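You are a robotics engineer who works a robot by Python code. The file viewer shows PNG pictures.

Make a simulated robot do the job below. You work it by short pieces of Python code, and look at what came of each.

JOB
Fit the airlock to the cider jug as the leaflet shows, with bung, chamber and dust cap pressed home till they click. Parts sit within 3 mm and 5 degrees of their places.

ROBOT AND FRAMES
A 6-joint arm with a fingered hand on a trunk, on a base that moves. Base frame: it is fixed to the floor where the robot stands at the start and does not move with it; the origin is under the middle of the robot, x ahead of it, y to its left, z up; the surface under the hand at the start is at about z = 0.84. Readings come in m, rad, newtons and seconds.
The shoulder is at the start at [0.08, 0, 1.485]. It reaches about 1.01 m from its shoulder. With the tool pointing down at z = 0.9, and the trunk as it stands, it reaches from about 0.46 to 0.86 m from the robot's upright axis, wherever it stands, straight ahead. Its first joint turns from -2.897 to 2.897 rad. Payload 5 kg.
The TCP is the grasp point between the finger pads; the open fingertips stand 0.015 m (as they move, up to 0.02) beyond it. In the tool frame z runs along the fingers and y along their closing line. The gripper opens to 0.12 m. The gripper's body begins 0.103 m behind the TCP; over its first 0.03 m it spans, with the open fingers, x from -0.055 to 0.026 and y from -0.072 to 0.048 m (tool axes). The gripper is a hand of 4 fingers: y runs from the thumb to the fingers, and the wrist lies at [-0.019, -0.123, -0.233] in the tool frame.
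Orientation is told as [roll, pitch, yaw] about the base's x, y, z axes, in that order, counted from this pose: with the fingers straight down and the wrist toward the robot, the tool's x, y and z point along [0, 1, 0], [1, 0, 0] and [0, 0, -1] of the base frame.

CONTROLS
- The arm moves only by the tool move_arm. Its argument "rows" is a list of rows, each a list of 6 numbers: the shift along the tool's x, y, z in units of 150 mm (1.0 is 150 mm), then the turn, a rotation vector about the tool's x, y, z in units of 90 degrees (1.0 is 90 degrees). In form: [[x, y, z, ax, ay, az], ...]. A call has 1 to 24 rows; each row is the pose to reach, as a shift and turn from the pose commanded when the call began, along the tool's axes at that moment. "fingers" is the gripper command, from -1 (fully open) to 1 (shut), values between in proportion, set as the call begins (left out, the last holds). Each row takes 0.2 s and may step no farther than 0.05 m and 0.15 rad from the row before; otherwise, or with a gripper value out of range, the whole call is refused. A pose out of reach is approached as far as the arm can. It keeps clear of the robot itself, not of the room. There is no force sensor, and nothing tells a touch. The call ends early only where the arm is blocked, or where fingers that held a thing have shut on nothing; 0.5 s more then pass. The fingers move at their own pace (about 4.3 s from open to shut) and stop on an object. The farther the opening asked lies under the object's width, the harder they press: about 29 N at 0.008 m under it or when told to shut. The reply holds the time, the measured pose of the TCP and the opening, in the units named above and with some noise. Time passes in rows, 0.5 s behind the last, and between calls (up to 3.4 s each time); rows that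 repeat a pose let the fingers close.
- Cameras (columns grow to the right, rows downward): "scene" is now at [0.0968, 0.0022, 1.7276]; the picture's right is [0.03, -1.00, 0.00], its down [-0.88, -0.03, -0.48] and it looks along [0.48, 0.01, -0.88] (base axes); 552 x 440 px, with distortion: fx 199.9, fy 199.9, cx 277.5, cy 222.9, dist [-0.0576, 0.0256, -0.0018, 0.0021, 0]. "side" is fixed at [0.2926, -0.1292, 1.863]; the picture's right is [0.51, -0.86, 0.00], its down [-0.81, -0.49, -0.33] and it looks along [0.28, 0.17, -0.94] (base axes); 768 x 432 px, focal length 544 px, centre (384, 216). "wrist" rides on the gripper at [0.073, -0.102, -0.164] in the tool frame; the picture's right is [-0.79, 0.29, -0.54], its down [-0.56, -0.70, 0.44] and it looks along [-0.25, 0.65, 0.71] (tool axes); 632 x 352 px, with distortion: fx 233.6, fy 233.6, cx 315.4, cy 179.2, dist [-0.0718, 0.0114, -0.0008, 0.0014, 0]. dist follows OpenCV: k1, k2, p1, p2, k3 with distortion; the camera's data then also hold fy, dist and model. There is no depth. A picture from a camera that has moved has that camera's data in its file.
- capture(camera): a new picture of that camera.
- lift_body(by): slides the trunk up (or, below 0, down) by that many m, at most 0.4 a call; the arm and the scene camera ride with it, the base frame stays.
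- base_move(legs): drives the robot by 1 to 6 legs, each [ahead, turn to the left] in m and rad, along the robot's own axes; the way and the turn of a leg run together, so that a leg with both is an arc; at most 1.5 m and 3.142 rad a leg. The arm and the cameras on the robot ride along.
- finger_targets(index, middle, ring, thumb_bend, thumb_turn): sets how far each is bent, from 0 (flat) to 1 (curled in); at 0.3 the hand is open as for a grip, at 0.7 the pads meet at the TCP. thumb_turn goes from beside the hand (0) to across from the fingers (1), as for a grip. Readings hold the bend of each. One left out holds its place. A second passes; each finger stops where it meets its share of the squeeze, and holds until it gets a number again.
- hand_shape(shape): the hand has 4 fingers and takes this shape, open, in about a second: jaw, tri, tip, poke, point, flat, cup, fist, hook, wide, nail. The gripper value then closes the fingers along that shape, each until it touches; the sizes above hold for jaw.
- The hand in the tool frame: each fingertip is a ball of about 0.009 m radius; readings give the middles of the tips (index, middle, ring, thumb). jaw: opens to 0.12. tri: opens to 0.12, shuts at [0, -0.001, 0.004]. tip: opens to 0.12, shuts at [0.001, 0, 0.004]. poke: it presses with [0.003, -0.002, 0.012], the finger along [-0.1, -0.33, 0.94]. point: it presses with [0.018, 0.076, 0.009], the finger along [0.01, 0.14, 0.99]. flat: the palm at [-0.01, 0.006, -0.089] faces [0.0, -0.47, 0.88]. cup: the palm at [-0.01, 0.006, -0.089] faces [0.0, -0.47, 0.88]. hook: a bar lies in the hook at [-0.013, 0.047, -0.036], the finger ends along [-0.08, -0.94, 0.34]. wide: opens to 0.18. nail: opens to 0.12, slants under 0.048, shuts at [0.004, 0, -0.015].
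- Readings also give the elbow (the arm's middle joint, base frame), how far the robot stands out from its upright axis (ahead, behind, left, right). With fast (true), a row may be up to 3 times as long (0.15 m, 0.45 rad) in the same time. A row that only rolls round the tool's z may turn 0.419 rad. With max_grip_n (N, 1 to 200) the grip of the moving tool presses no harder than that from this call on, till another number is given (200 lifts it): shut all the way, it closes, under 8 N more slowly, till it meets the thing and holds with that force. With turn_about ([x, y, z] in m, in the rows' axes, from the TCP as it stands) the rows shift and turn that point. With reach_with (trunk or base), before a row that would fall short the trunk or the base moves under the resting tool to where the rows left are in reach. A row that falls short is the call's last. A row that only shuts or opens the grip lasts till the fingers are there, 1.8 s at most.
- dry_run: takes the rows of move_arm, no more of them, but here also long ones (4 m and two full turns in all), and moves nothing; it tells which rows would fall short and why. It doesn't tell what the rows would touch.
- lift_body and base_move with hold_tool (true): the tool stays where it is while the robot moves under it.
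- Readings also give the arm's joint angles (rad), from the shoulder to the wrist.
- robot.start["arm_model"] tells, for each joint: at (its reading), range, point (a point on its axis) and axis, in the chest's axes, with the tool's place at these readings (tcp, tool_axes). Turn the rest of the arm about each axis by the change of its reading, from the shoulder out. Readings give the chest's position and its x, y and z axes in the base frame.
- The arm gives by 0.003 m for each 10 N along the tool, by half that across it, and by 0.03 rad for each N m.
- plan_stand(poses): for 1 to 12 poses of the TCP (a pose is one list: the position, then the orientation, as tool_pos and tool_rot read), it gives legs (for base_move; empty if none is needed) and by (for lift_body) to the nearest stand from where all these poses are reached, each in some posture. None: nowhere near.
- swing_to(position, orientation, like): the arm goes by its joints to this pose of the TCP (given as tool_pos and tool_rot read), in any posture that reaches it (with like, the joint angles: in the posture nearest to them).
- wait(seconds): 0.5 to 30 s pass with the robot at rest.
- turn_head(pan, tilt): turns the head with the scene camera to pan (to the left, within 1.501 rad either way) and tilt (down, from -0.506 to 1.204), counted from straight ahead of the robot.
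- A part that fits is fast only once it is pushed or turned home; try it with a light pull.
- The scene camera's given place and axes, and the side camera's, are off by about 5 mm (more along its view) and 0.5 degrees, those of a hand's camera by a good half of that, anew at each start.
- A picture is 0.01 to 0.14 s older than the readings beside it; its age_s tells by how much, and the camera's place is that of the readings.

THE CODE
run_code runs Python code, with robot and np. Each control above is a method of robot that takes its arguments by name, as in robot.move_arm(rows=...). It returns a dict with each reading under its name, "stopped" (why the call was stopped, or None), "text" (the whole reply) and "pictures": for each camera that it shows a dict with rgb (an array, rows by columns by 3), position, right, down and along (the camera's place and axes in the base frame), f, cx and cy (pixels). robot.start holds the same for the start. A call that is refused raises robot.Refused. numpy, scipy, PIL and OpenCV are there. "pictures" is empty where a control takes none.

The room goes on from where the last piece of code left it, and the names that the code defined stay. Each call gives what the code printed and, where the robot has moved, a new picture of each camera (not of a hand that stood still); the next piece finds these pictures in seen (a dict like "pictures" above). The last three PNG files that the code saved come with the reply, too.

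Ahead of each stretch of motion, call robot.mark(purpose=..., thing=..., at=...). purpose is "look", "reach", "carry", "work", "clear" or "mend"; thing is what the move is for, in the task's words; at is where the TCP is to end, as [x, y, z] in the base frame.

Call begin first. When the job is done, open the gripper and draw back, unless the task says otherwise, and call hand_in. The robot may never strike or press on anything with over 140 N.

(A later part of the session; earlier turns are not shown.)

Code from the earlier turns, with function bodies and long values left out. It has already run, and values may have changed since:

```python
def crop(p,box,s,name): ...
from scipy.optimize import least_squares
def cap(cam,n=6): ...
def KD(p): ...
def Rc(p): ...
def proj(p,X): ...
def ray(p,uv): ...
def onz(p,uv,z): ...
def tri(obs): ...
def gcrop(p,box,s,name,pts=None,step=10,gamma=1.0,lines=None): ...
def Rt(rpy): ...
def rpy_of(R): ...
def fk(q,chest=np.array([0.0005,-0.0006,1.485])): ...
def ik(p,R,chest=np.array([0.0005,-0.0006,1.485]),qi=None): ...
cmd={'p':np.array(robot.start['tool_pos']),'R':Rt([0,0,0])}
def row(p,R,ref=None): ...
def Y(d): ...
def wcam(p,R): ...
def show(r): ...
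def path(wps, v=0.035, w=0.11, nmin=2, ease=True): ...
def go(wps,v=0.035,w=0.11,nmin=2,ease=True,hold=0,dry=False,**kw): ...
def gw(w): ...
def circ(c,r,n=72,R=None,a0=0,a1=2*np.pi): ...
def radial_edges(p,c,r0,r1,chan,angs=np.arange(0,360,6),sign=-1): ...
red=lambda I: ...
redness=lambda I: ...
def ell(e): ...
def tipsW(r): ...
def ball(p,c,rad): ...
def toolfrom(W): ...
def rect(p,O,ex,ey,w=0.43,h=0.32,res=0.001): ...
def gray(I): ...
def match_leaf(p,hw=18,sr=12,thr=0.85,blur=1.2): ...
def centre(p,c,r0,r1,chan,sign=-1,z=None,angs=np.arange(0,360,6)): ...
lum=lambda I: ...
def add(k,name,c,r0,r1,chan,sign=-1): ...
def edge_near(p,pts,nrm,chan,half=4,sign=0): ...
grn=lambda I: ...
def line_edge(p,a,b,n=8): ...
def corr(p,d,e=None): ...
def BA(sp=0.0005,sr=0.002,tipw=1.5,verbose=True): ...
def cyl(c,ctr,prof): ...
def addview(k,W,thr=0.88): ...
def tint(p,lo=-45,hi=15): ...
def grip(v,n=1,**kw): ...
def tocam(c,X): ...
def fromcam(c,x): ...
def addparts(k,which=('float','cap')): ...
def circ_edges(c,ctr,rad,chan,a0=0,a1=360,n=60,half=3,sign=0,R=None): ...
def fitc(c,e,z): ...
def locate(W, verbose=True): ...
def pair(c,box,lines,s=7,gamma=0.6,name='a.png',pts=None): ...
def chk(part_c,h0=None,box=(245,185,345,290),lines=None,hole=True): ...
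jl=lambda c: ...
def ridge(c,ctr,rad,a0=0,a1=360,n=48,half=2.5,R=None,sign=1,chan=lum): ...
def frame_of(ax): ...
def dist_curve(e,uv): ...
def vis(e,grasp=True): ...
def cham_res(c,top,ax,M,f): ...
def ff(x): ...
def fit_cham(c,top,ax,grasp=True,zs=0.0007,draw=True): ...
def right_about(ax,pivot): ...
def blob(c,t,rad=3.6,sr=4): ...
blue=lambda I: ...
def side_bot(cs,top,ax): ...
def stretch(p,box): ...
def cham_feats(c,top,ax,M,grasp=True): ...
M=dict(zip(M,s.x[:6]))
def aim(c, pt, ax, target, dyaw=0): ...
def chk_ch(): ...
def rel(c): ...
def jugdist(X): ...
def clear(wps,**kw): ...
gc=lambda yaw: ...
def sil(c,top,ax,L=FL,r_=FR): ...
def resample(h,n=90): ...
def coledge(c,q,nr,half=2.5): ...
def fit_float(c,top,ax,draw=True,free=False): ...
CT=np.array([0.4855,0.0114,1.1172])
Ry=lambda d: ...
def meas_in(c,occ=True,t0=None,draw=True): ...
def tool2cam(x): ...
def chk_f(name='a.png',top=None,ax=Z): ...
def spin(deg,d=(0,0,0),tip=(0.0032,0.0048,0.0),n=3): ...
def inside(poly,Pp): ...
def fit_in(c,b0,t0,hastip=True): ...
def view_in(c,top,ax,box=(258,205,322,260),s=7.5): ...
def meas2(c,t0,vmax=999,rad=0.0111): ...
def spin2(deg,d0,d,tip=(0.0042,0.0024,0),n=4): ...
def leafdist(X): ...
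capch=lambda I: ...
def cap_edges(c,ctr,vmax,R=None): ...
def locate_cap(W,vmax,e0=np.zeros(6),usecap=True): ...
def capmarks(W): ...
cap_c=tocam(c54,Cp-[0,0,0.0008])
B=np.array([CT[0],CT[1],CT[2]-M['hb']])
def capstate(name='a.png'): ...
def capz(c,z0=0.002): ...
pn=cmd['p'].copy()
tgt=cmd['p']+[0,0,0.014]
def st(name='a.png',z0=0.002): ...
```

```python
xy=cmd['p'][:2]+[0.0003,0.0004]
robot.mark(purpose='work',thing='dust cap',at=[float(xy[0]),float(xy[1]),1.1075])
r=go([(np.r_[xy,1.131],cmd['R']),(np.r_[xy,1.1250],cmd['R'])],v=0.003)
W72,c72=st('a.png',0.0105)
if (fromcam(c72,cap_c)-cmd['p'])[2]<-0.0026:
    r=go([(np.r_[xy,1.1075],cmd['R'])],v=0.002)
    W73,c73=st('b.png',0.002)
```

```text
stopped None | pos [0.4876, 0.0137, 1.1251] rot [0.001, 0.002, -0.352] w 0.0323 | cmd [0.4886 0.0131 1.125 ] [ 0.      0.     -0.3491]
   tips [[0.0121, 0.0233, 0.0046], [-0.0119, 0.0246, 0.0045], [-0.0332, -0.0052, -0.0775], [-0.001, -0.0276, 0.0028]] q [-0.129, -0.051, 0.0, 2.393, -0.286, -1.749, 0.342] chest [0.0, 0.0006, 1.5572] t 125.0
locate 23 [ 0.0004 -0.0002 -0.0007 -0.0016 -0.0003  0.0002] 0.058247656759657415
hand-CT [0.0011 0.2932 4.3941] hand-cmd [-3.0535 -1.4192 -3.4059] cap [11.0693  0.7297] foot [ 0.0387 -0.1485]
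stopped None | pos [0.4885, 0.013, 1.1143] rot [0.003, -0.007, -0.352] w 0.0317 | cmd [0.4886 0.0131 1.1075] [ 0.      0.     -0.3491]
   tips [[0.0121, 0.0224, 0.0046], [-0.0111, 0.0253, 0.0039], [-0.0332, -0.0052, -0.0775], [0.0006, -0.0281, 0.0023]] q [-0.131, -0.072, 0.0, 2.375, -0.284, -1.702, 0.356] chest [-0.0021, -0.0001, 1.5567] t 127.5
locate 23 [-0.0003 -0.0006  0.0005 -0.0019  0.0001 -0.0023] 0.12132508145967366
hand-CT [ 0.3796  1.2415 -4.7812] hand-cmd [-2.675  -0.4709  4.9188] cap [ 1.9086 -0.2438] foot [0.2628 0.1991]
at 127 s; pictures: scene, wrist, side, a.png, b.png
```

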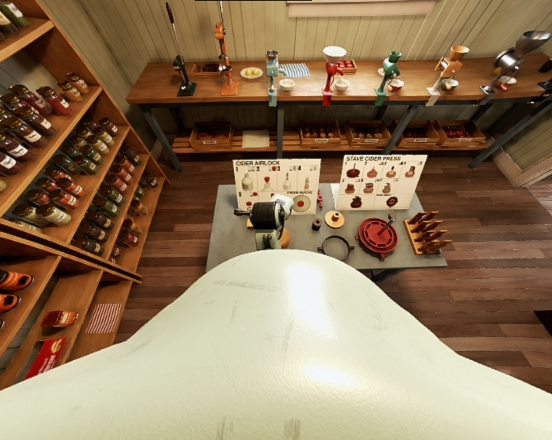

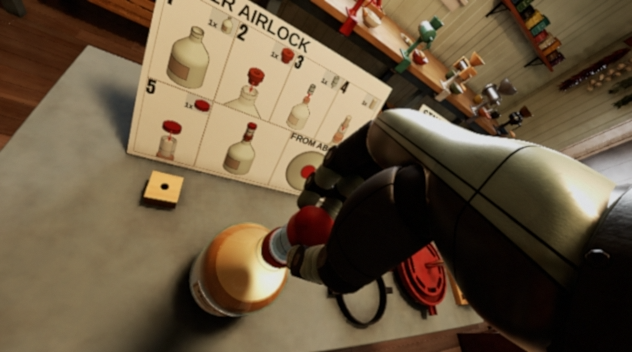

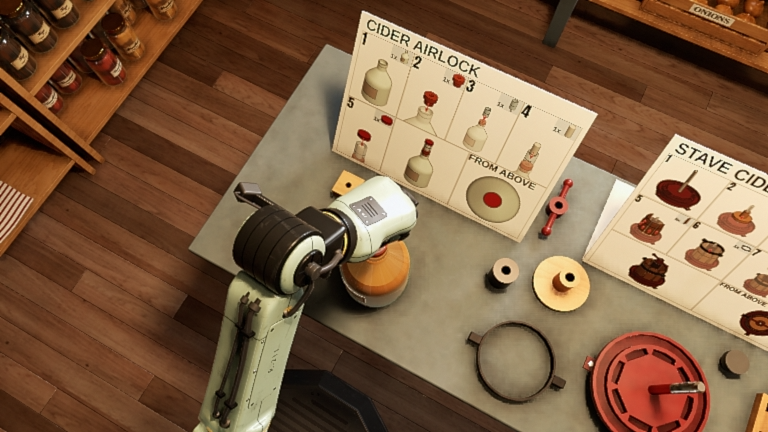

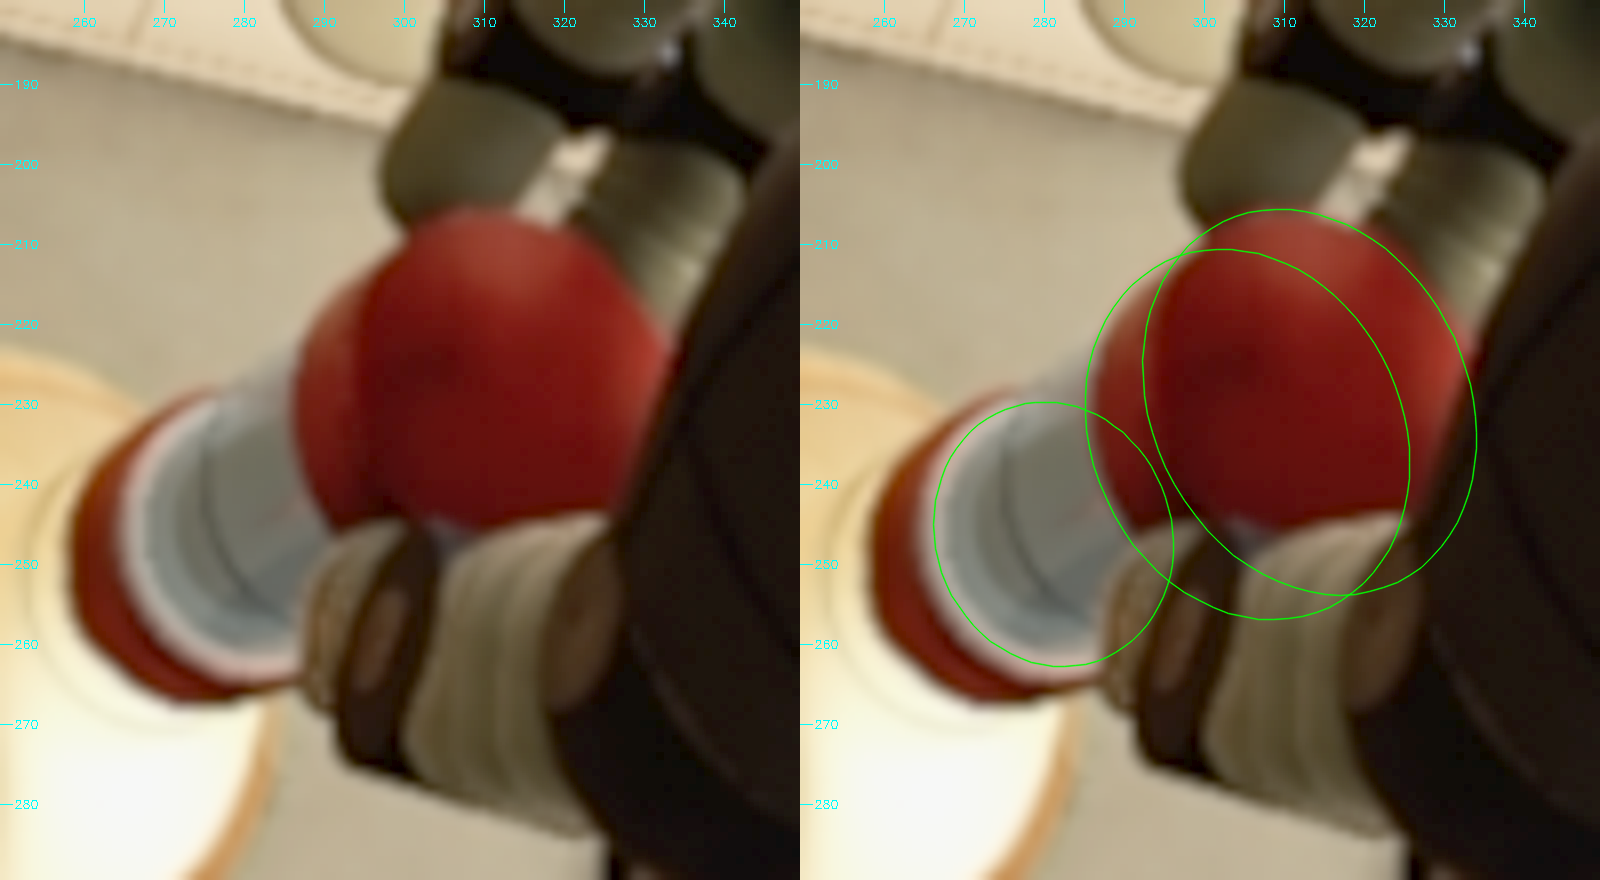

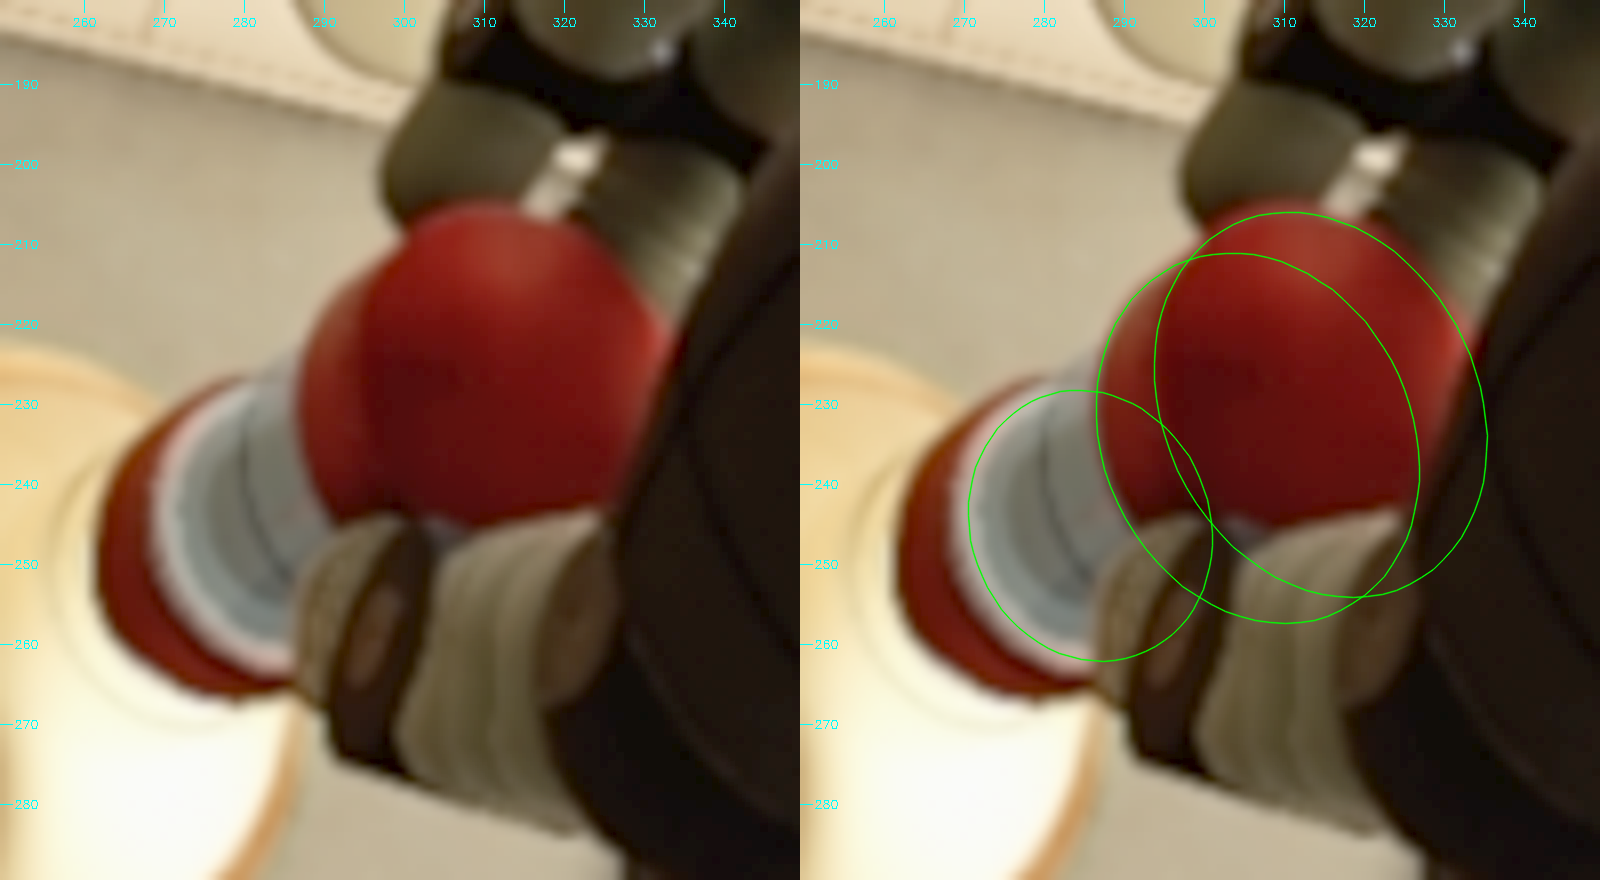

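```python
robot.mark(purpose='work',thing='dust cap',at=[float(xy[0]),float(xy[1]),1.121])
r=go([(np.r_[xy,1.1152],cmd['R'])],v=0.002)
W74,c74=st('a.png',0.002)
r=grip(1,max_grip_n=1.5)
W75,c75=st('b.png',0.002)
```

```text
stopped None | pos [0.4881, 0.0134, 1.1165] rot [0.003, -0.003, -0.349] w 0.0315 | cmd [0.4886 0.0131 1.1152] [ 0.      0.     -0.3491]
   tips [[0.0121, 0.0224, 0.0046], [-0.0111, 0.0253, 0.0039], [-0.0332, -0.0052, -0.0775], [0.0006, -0.0281, 0.0023]] q [-0.127, -0.066, 0.0, 2.379, -0.283, -1.716, 0.349] chest [-0.0006, 0.0004, 1.5567] t 128.7
locate 23 [ 0.0004  0.     -0.0001 -0.0014 -0.0001  0.0008] 0.11342714671503433
hand-CT [ 0.2688  0.5012 -4.0264] hand-cmd [-2.7857 -1.2112 -2.0264] cap [2.4892 0.2916] foot [-0.4974  0.1846]
stopped None | pos [0.488, 0.013, 1.1165] rot [0.001, -0.003, -0.349] w 0.032 | cmd [0.4886 0.0131 1.1152] [ 0.      0.     -0.3491]
   tips [[0.0123, 0.0228, 0.0054], [-0.0112, 0.0256, 0.0057], [-0.0332, -0.0052, -0.0775], [0.0003, -0.029, 0.0036]] q [-0.127, -0.066, 0.0, 2.379, -0.283, -1.716, 0.349] chest [-0.0006, 0.0004, 1.5568] t 129.3
locate 23 [ 0.0003 -0.     -0.0001 -0.0013  0.0003  0.0009] 0.15069936109341964
hand-CT [ 0.0407  0.1021 -3.9296] hand-cmd [-3.0138 -1.6103 -1.9296] cap [2.0398 0.2443] foot [-0.5696  0.2978]
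at 129 s; pictures: scene, wrist, side, a.png, b.png
```

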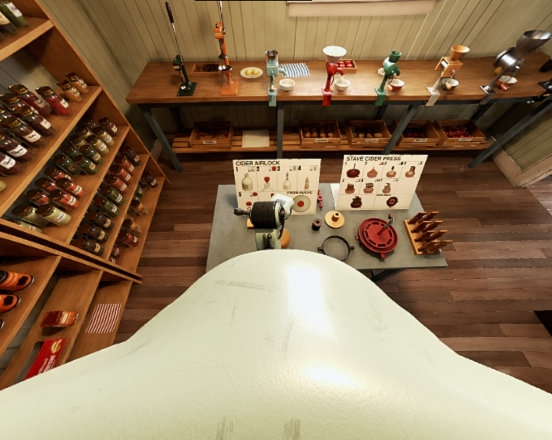

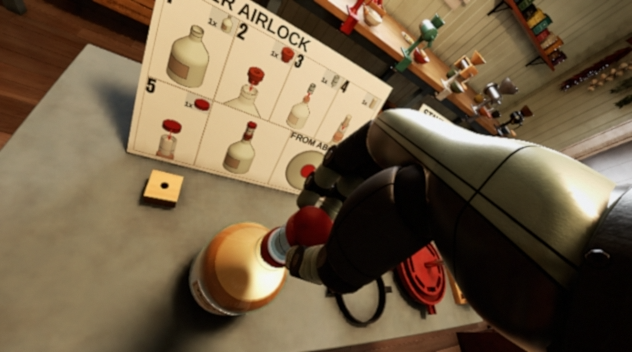

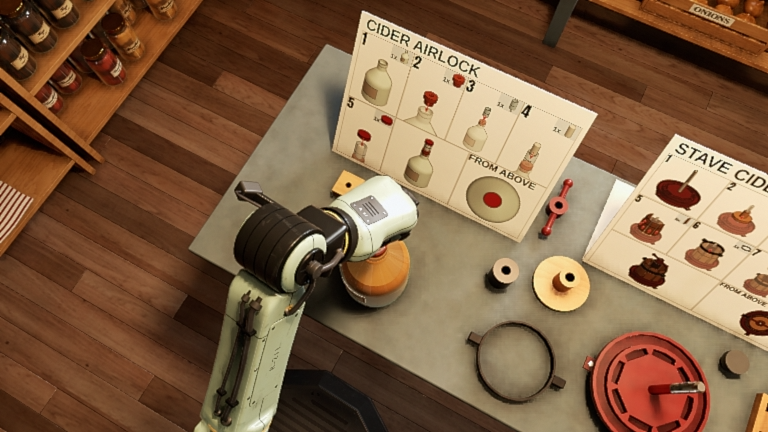

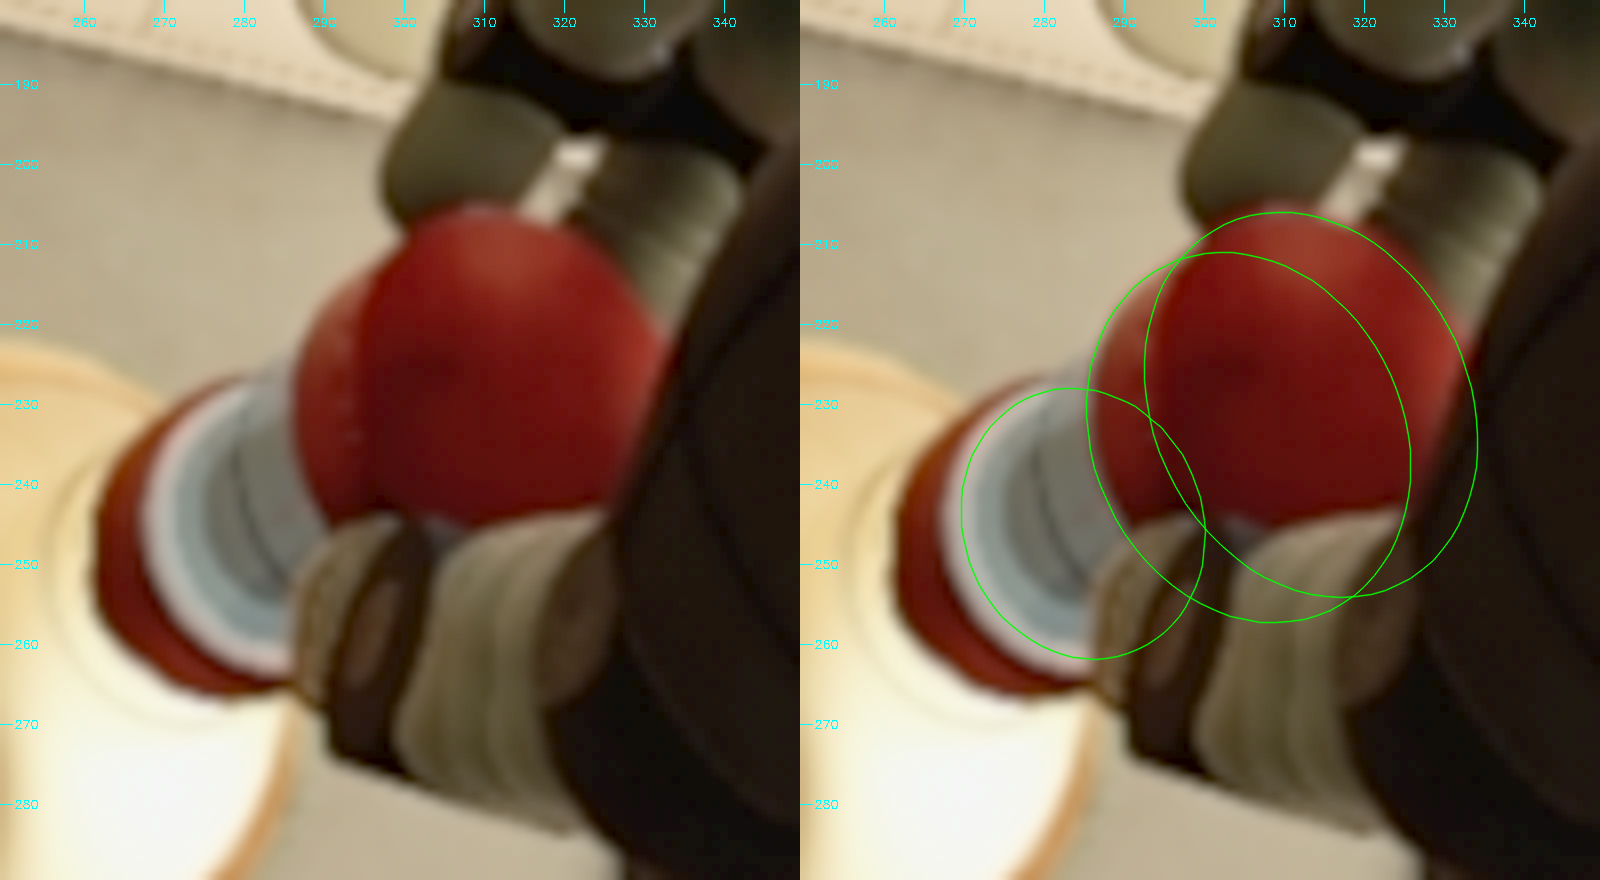

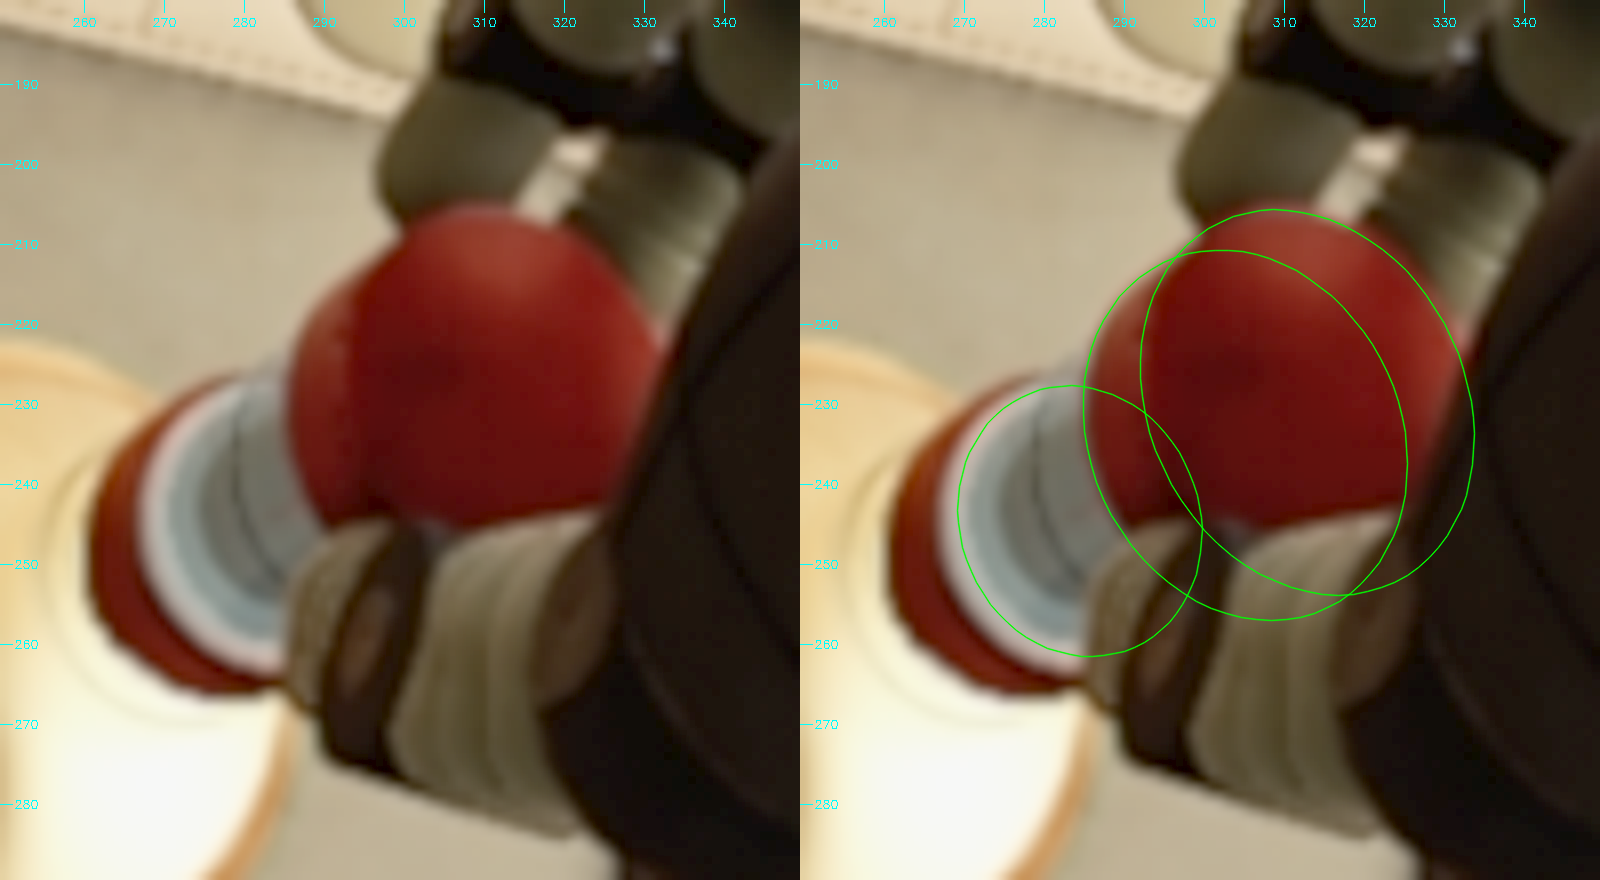

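```python
r=go([(np.r_[xy,1.1178],cmd['R'])],v=0.001)
W76,c76=st('a.png',0.002)
```

```text
stopped None | pos [0.4879, 0.0127, 1.117] rot [-0.001, -0.002, -0.35] w 0.0334 | cmd [0.4886 0.0131 1.1178] [ 0.      0.     -0.3491]
   tips [[0.0123, 0.0228, 0.0054], [-0.0112, 0.0256, 0.0057], [-0.0325, -0.0071, -0.0705], [0.0011, -0.0294, 0.0042]] q [-0.127, -0.063, 0.0, 2.381, -0.283, -1.721, 0.349] chest [-0.0002, 0.0002, 1.5568] t 130.3
locate 23 [-0.0001 -0.     -0.0001 -0.0009  0.0008  0.0014] 0.09772320236436648
hand-CT [ 0.5369  0.114  -3.2025] hand-cmd [-2.5176 -1.5984 -3.8025] cap [2.326 0.162] foot [-0.362   0.1902]
at 130 s; pictures: scene, wrist, side, a.png
```

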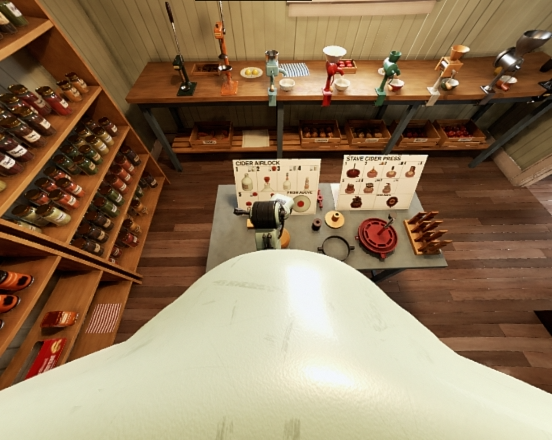

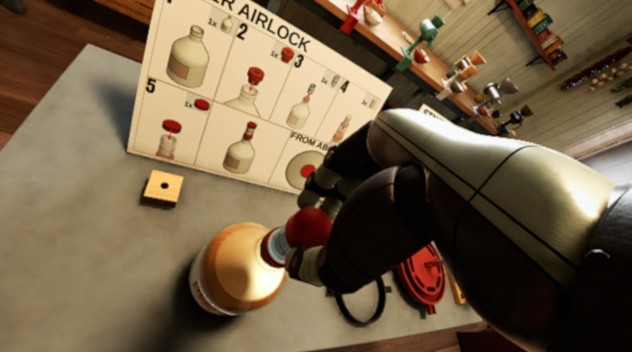

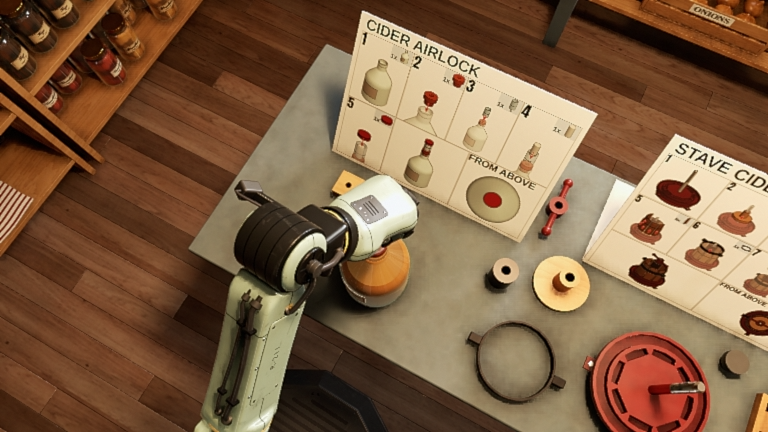

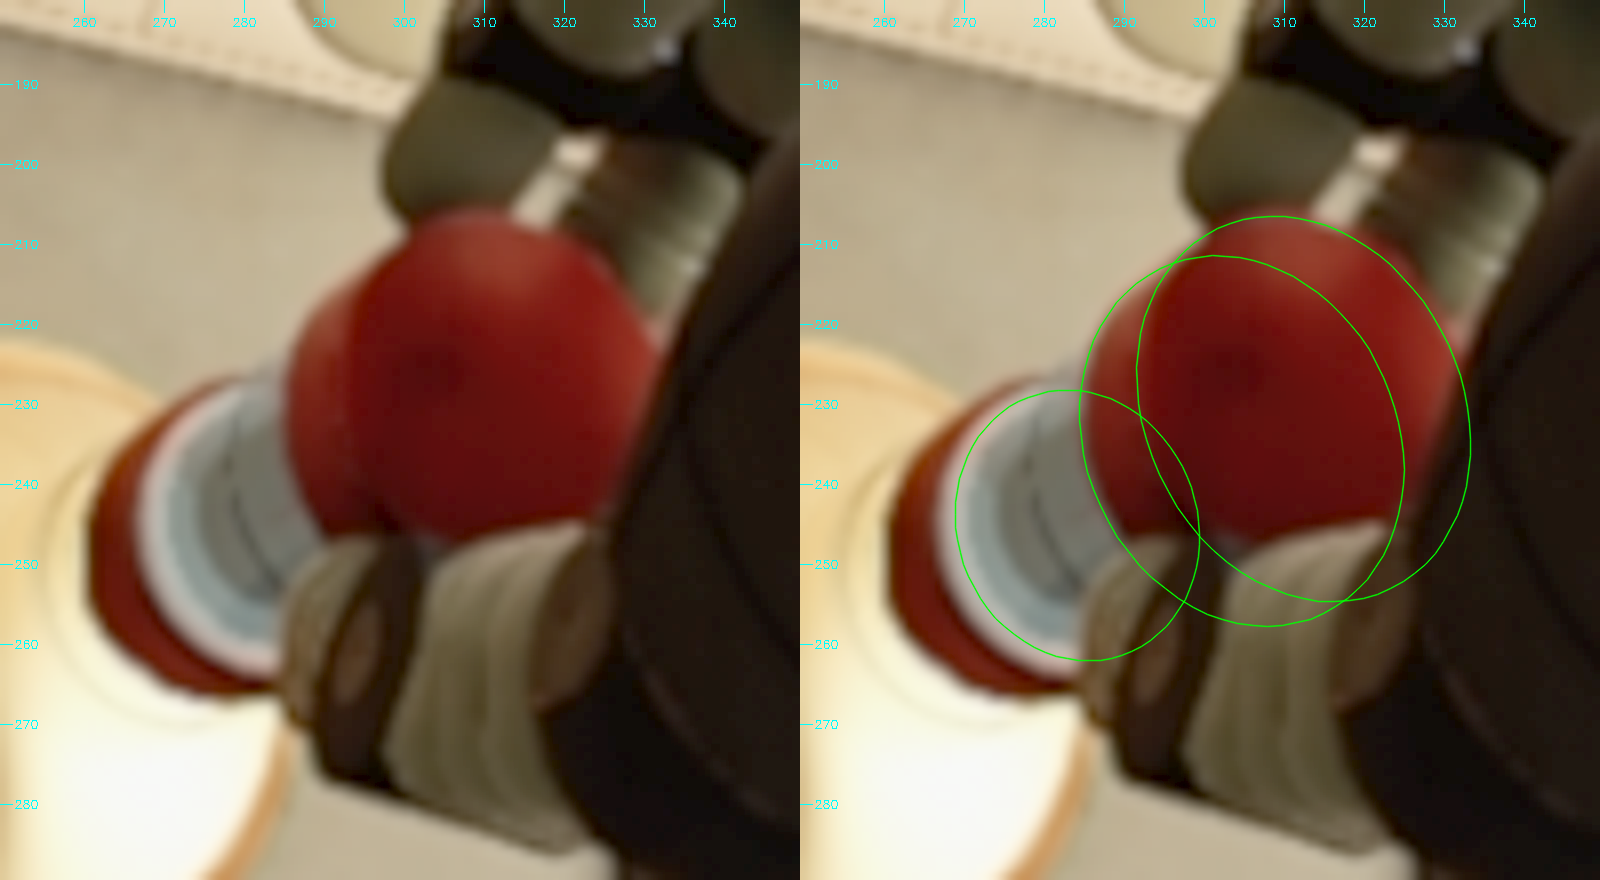

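```python
r=go([(np.r_[xy,1.1193],cmd['R'])],v=0.001)
W77,c77=st('a.png',0.002)
```

```text
stopped None | pos [0.489, 0.0125, 1.1185] rot [-0.001, 0.0, -0.35] w 0.0322 | cmd [0.4886 0.0131 1.1193] [ 0.      0.     -0.3491]
   tips [[0.0123, 0.0228, 0.0054], [-0.0112, 0.0256, 0.0057], [-0.0329, -0.0077, -0.0687], [-0.0004, -0.0302, 0.0038]] q [-0.127, -0.061, 0.0, 2.381, -0.284, -1.724, 0.347] chest [0.0008, 0.0001, 1.5578] t 131.0
locate 23 [-0.0003  0.0002  0.0003 -0.0007  0.0002 -0.    ] 0.09286406935630707
hand-CT [ 0.5097 -0.1616 -2.9509] hand-cmd [-2.5449 -1.874  -5.0509] cap [2.3058 0.541 ] foot [-0.4467 -0.0682]
at 131 s; pictures: scene, wrist, side, a.png
```

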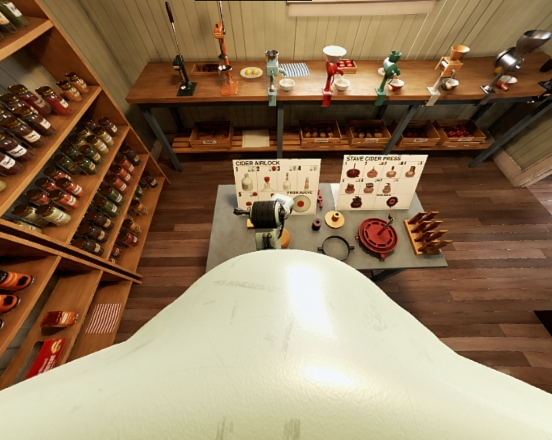

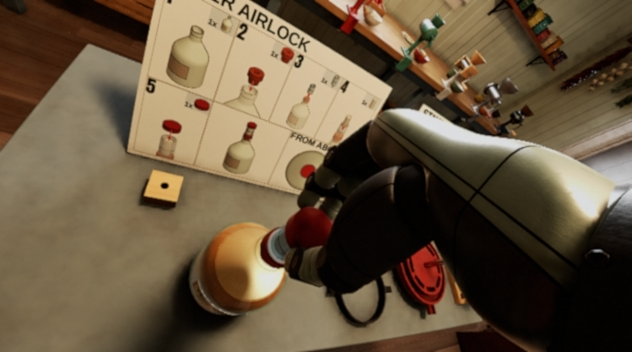

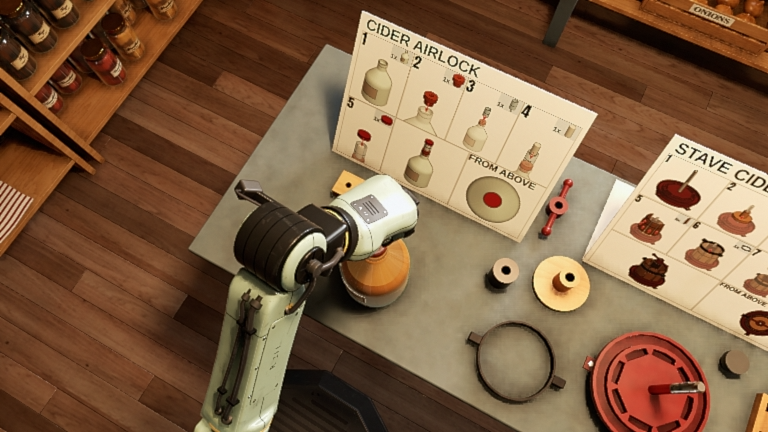

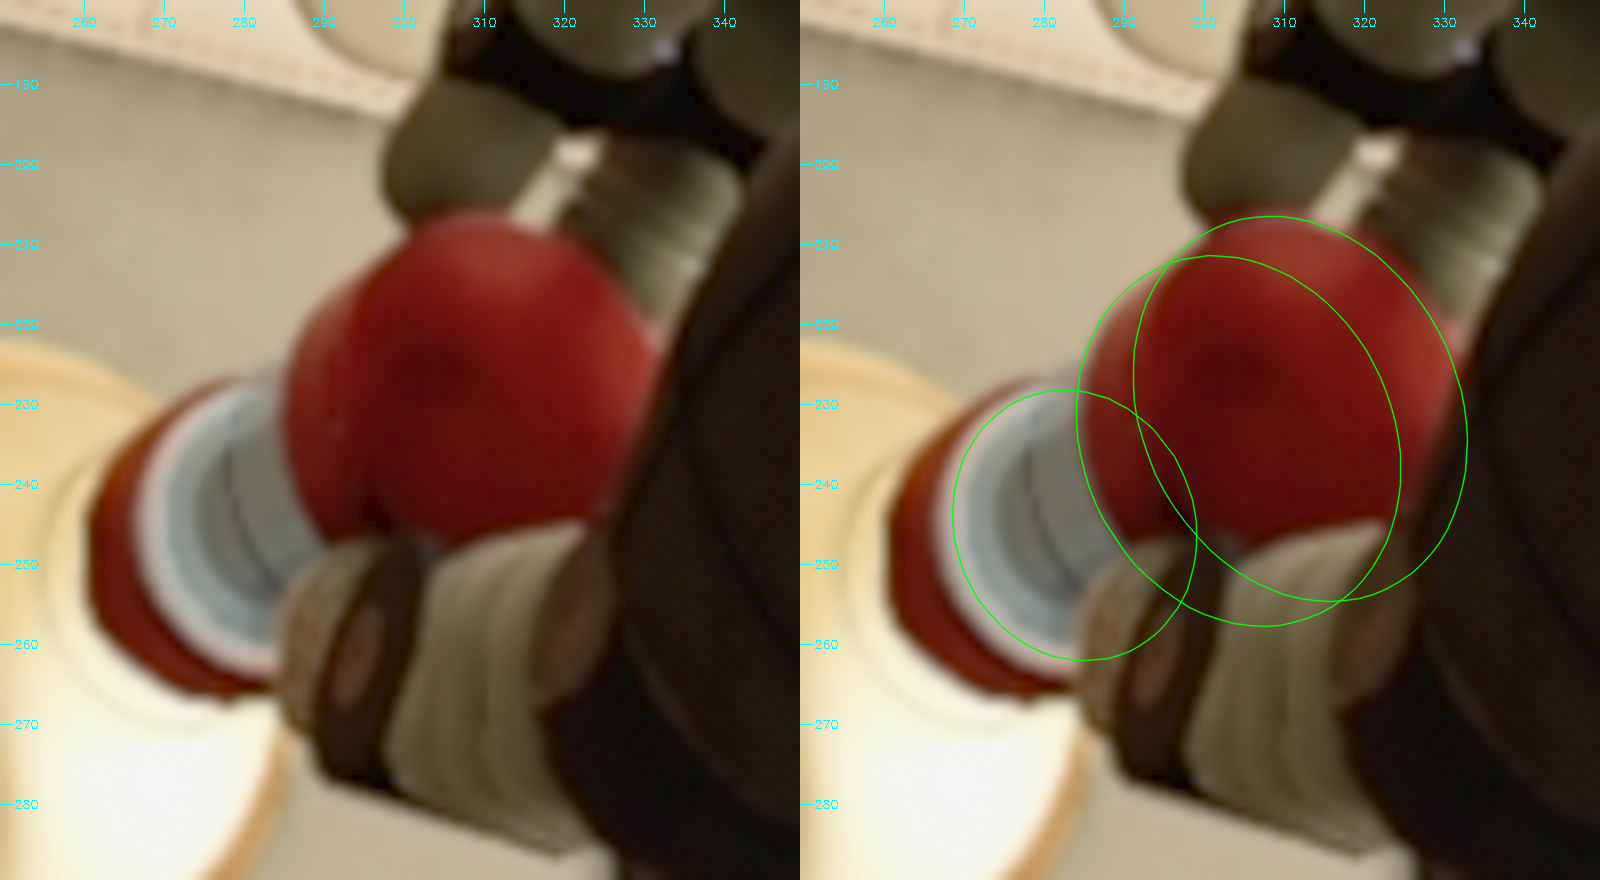

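```python
r=go([(np.r_[xy,1.1196],cmd['R'])],v=0.001,hold=2,fingers=1,max_grip_n=1)
W78,c78=st('a.png',0.002)
```

```text
stopped None | pos [0.4891, 0.0125, 1.1186] rot [-0.001, 0.0, -0.35] w 0.0329 | cmd [0.4886 0.0131 1.1196] [ 0.      0.     -0.3491]
   tips [[0.0123, 0.0228, 0.0054], [-0.0112, 0.0256, 0.0057], [-0.0328, -0.0081, -0.0677], [-0.0004, -0.0302, 0.0038]] q [-0.129, -0.061, 0.0, 2.381, -0.284, -1.726, 0.349] chest [0.0007, 0.0, 1.5578] t 131.8
locate 23 [-0.0004  0.0002  0.0004 -0.0007  0.     -0.0002] 0.14170771901527698
hand-CT [ 0.4976 -0.1201 -2.6946] hand-cmd [-2.5569 -1.8325 -5.0946] cap [2.0422 0.5288] foot [-0.5808  0.002 ]
at 132 s; pictures: scene, wrist, side, a.png
```

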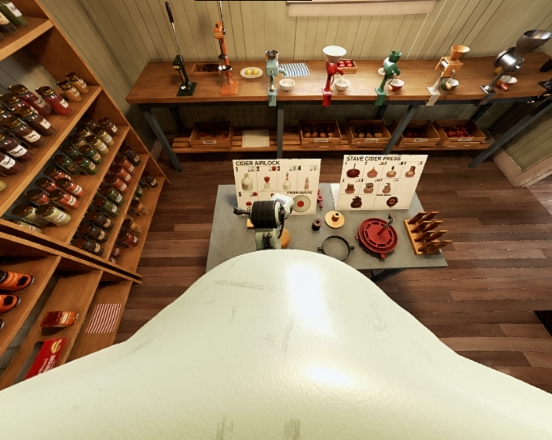

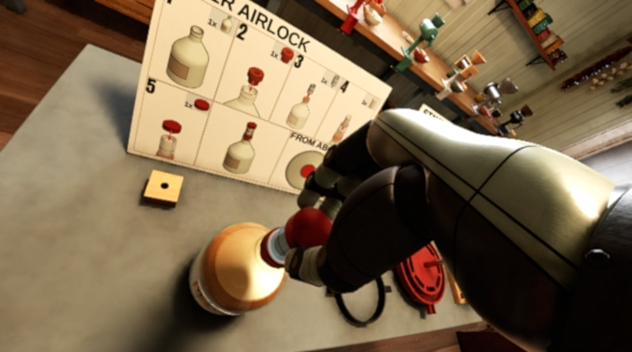

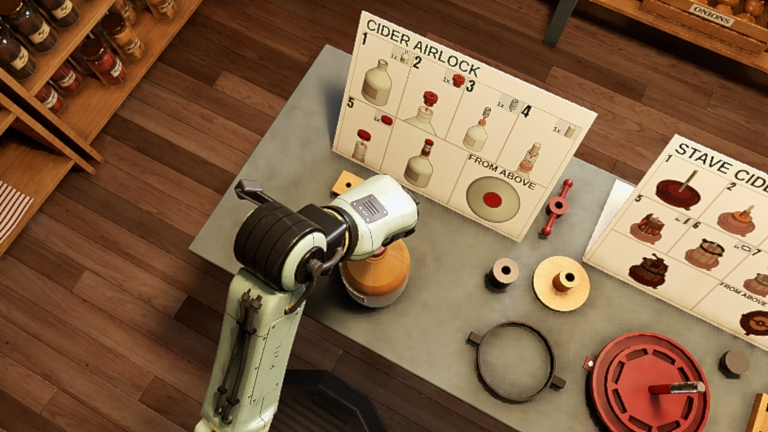

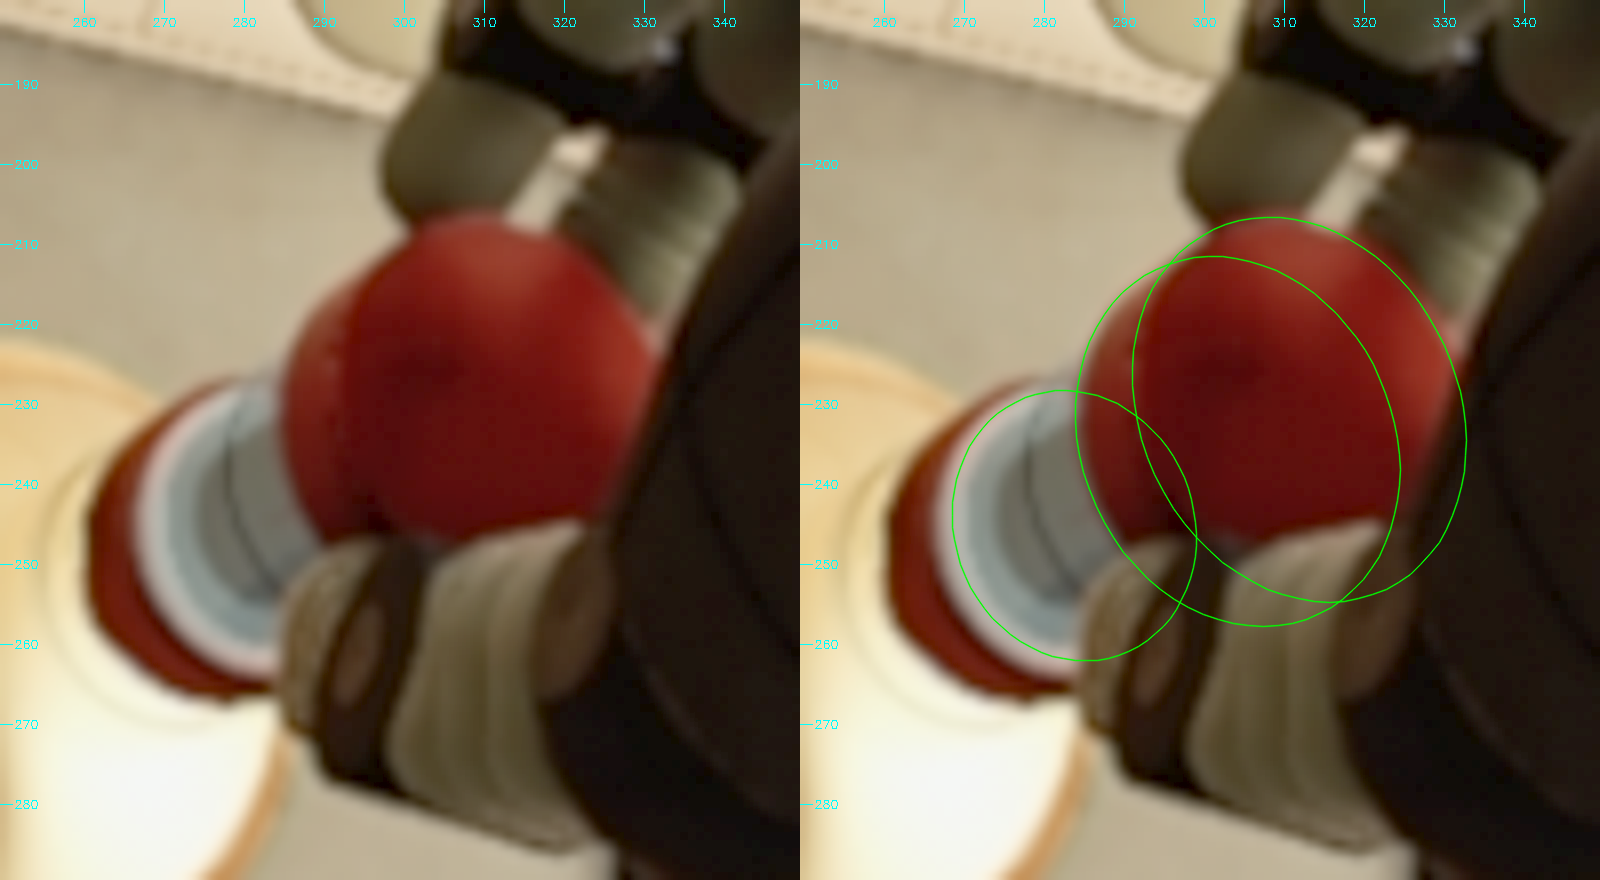

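```python
for dz in (0.0007,0.0025):
    tgt=cmd['p']+[0,0,dz]
    robot.mark(purpose='work',thing='dust cap',at=[float(x) for x in tgt])
    r=go([(tgt,cmd['R'])],v=0.0005)
    W79,c79=st('a.png',0.002)
    if (fromcam(c79,cap_c)-cmd['p'])[2]<-0.00535: print('pull grows: stop');break
```

```text
stopped None | pos [0.4894, 0.013, 1.1172] rot [-0.001, 0.0, -0.35] w 0.0326 | cmd [0.4886 0.0131 1.1203] [ 0.      0.     -0.3491]
   tips [[0.0123, 0.0228, 0.0054], [-0.0112, 0.0256, 0.0057], [-0.0328, -0.0081, -0.0677], [-0.0004, -0.0302, 0.0038]] q [-0.127, -0.059, 0.0, 2.382, -0.284, -1.73, 0.347] chest [0.0008, 0.0, 1.5578] t 132.3
locate 23 [-0.0002 -0.0002  0.0002 -0.0012  0.0012 -0.0008] 0.10748153547054305
hand-CT [ 0.5181  0.5084 -1.7458] hand-cmd [-2.5364 -1.204  -4.8458] cap [1.603  0.1202] foot [-0.3936  0.4931]
stopped None | pos [0.4889, 0.0131, 1.1218] rot [-0.001, 0.0, -0.35] w 0.0326 | cmd [0.4886 0.0131 1.1228] [ 0.      0.     -0.3491]
   tips [[0.0123, 0.0228, 0.0054], [-0.0118, 0.0274, 0.0048], [-0.0328, -0.0081, -0.0677], [-0.0004, -0.0302, 0.0038]] q [-0.129, -0.056, 0.0, 2.386, -0.284, -1.737, 0.346] chest [0.0008, 0.0, 1.5578] t 133.8
locate 23 [-0.0004 -0.      0.0005 -0.001   0.0009 -0.0009] 0.09285955408266726
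hand-CT [0.6753 0.4379 0.4792] hand-cmd [-2.3792 -1.2745 -5.1208] cap [2.2179 0.1043] foot [ 0.1572 -0.0475]
at 134 s; pictures: scene, wrist, side, a.png
```

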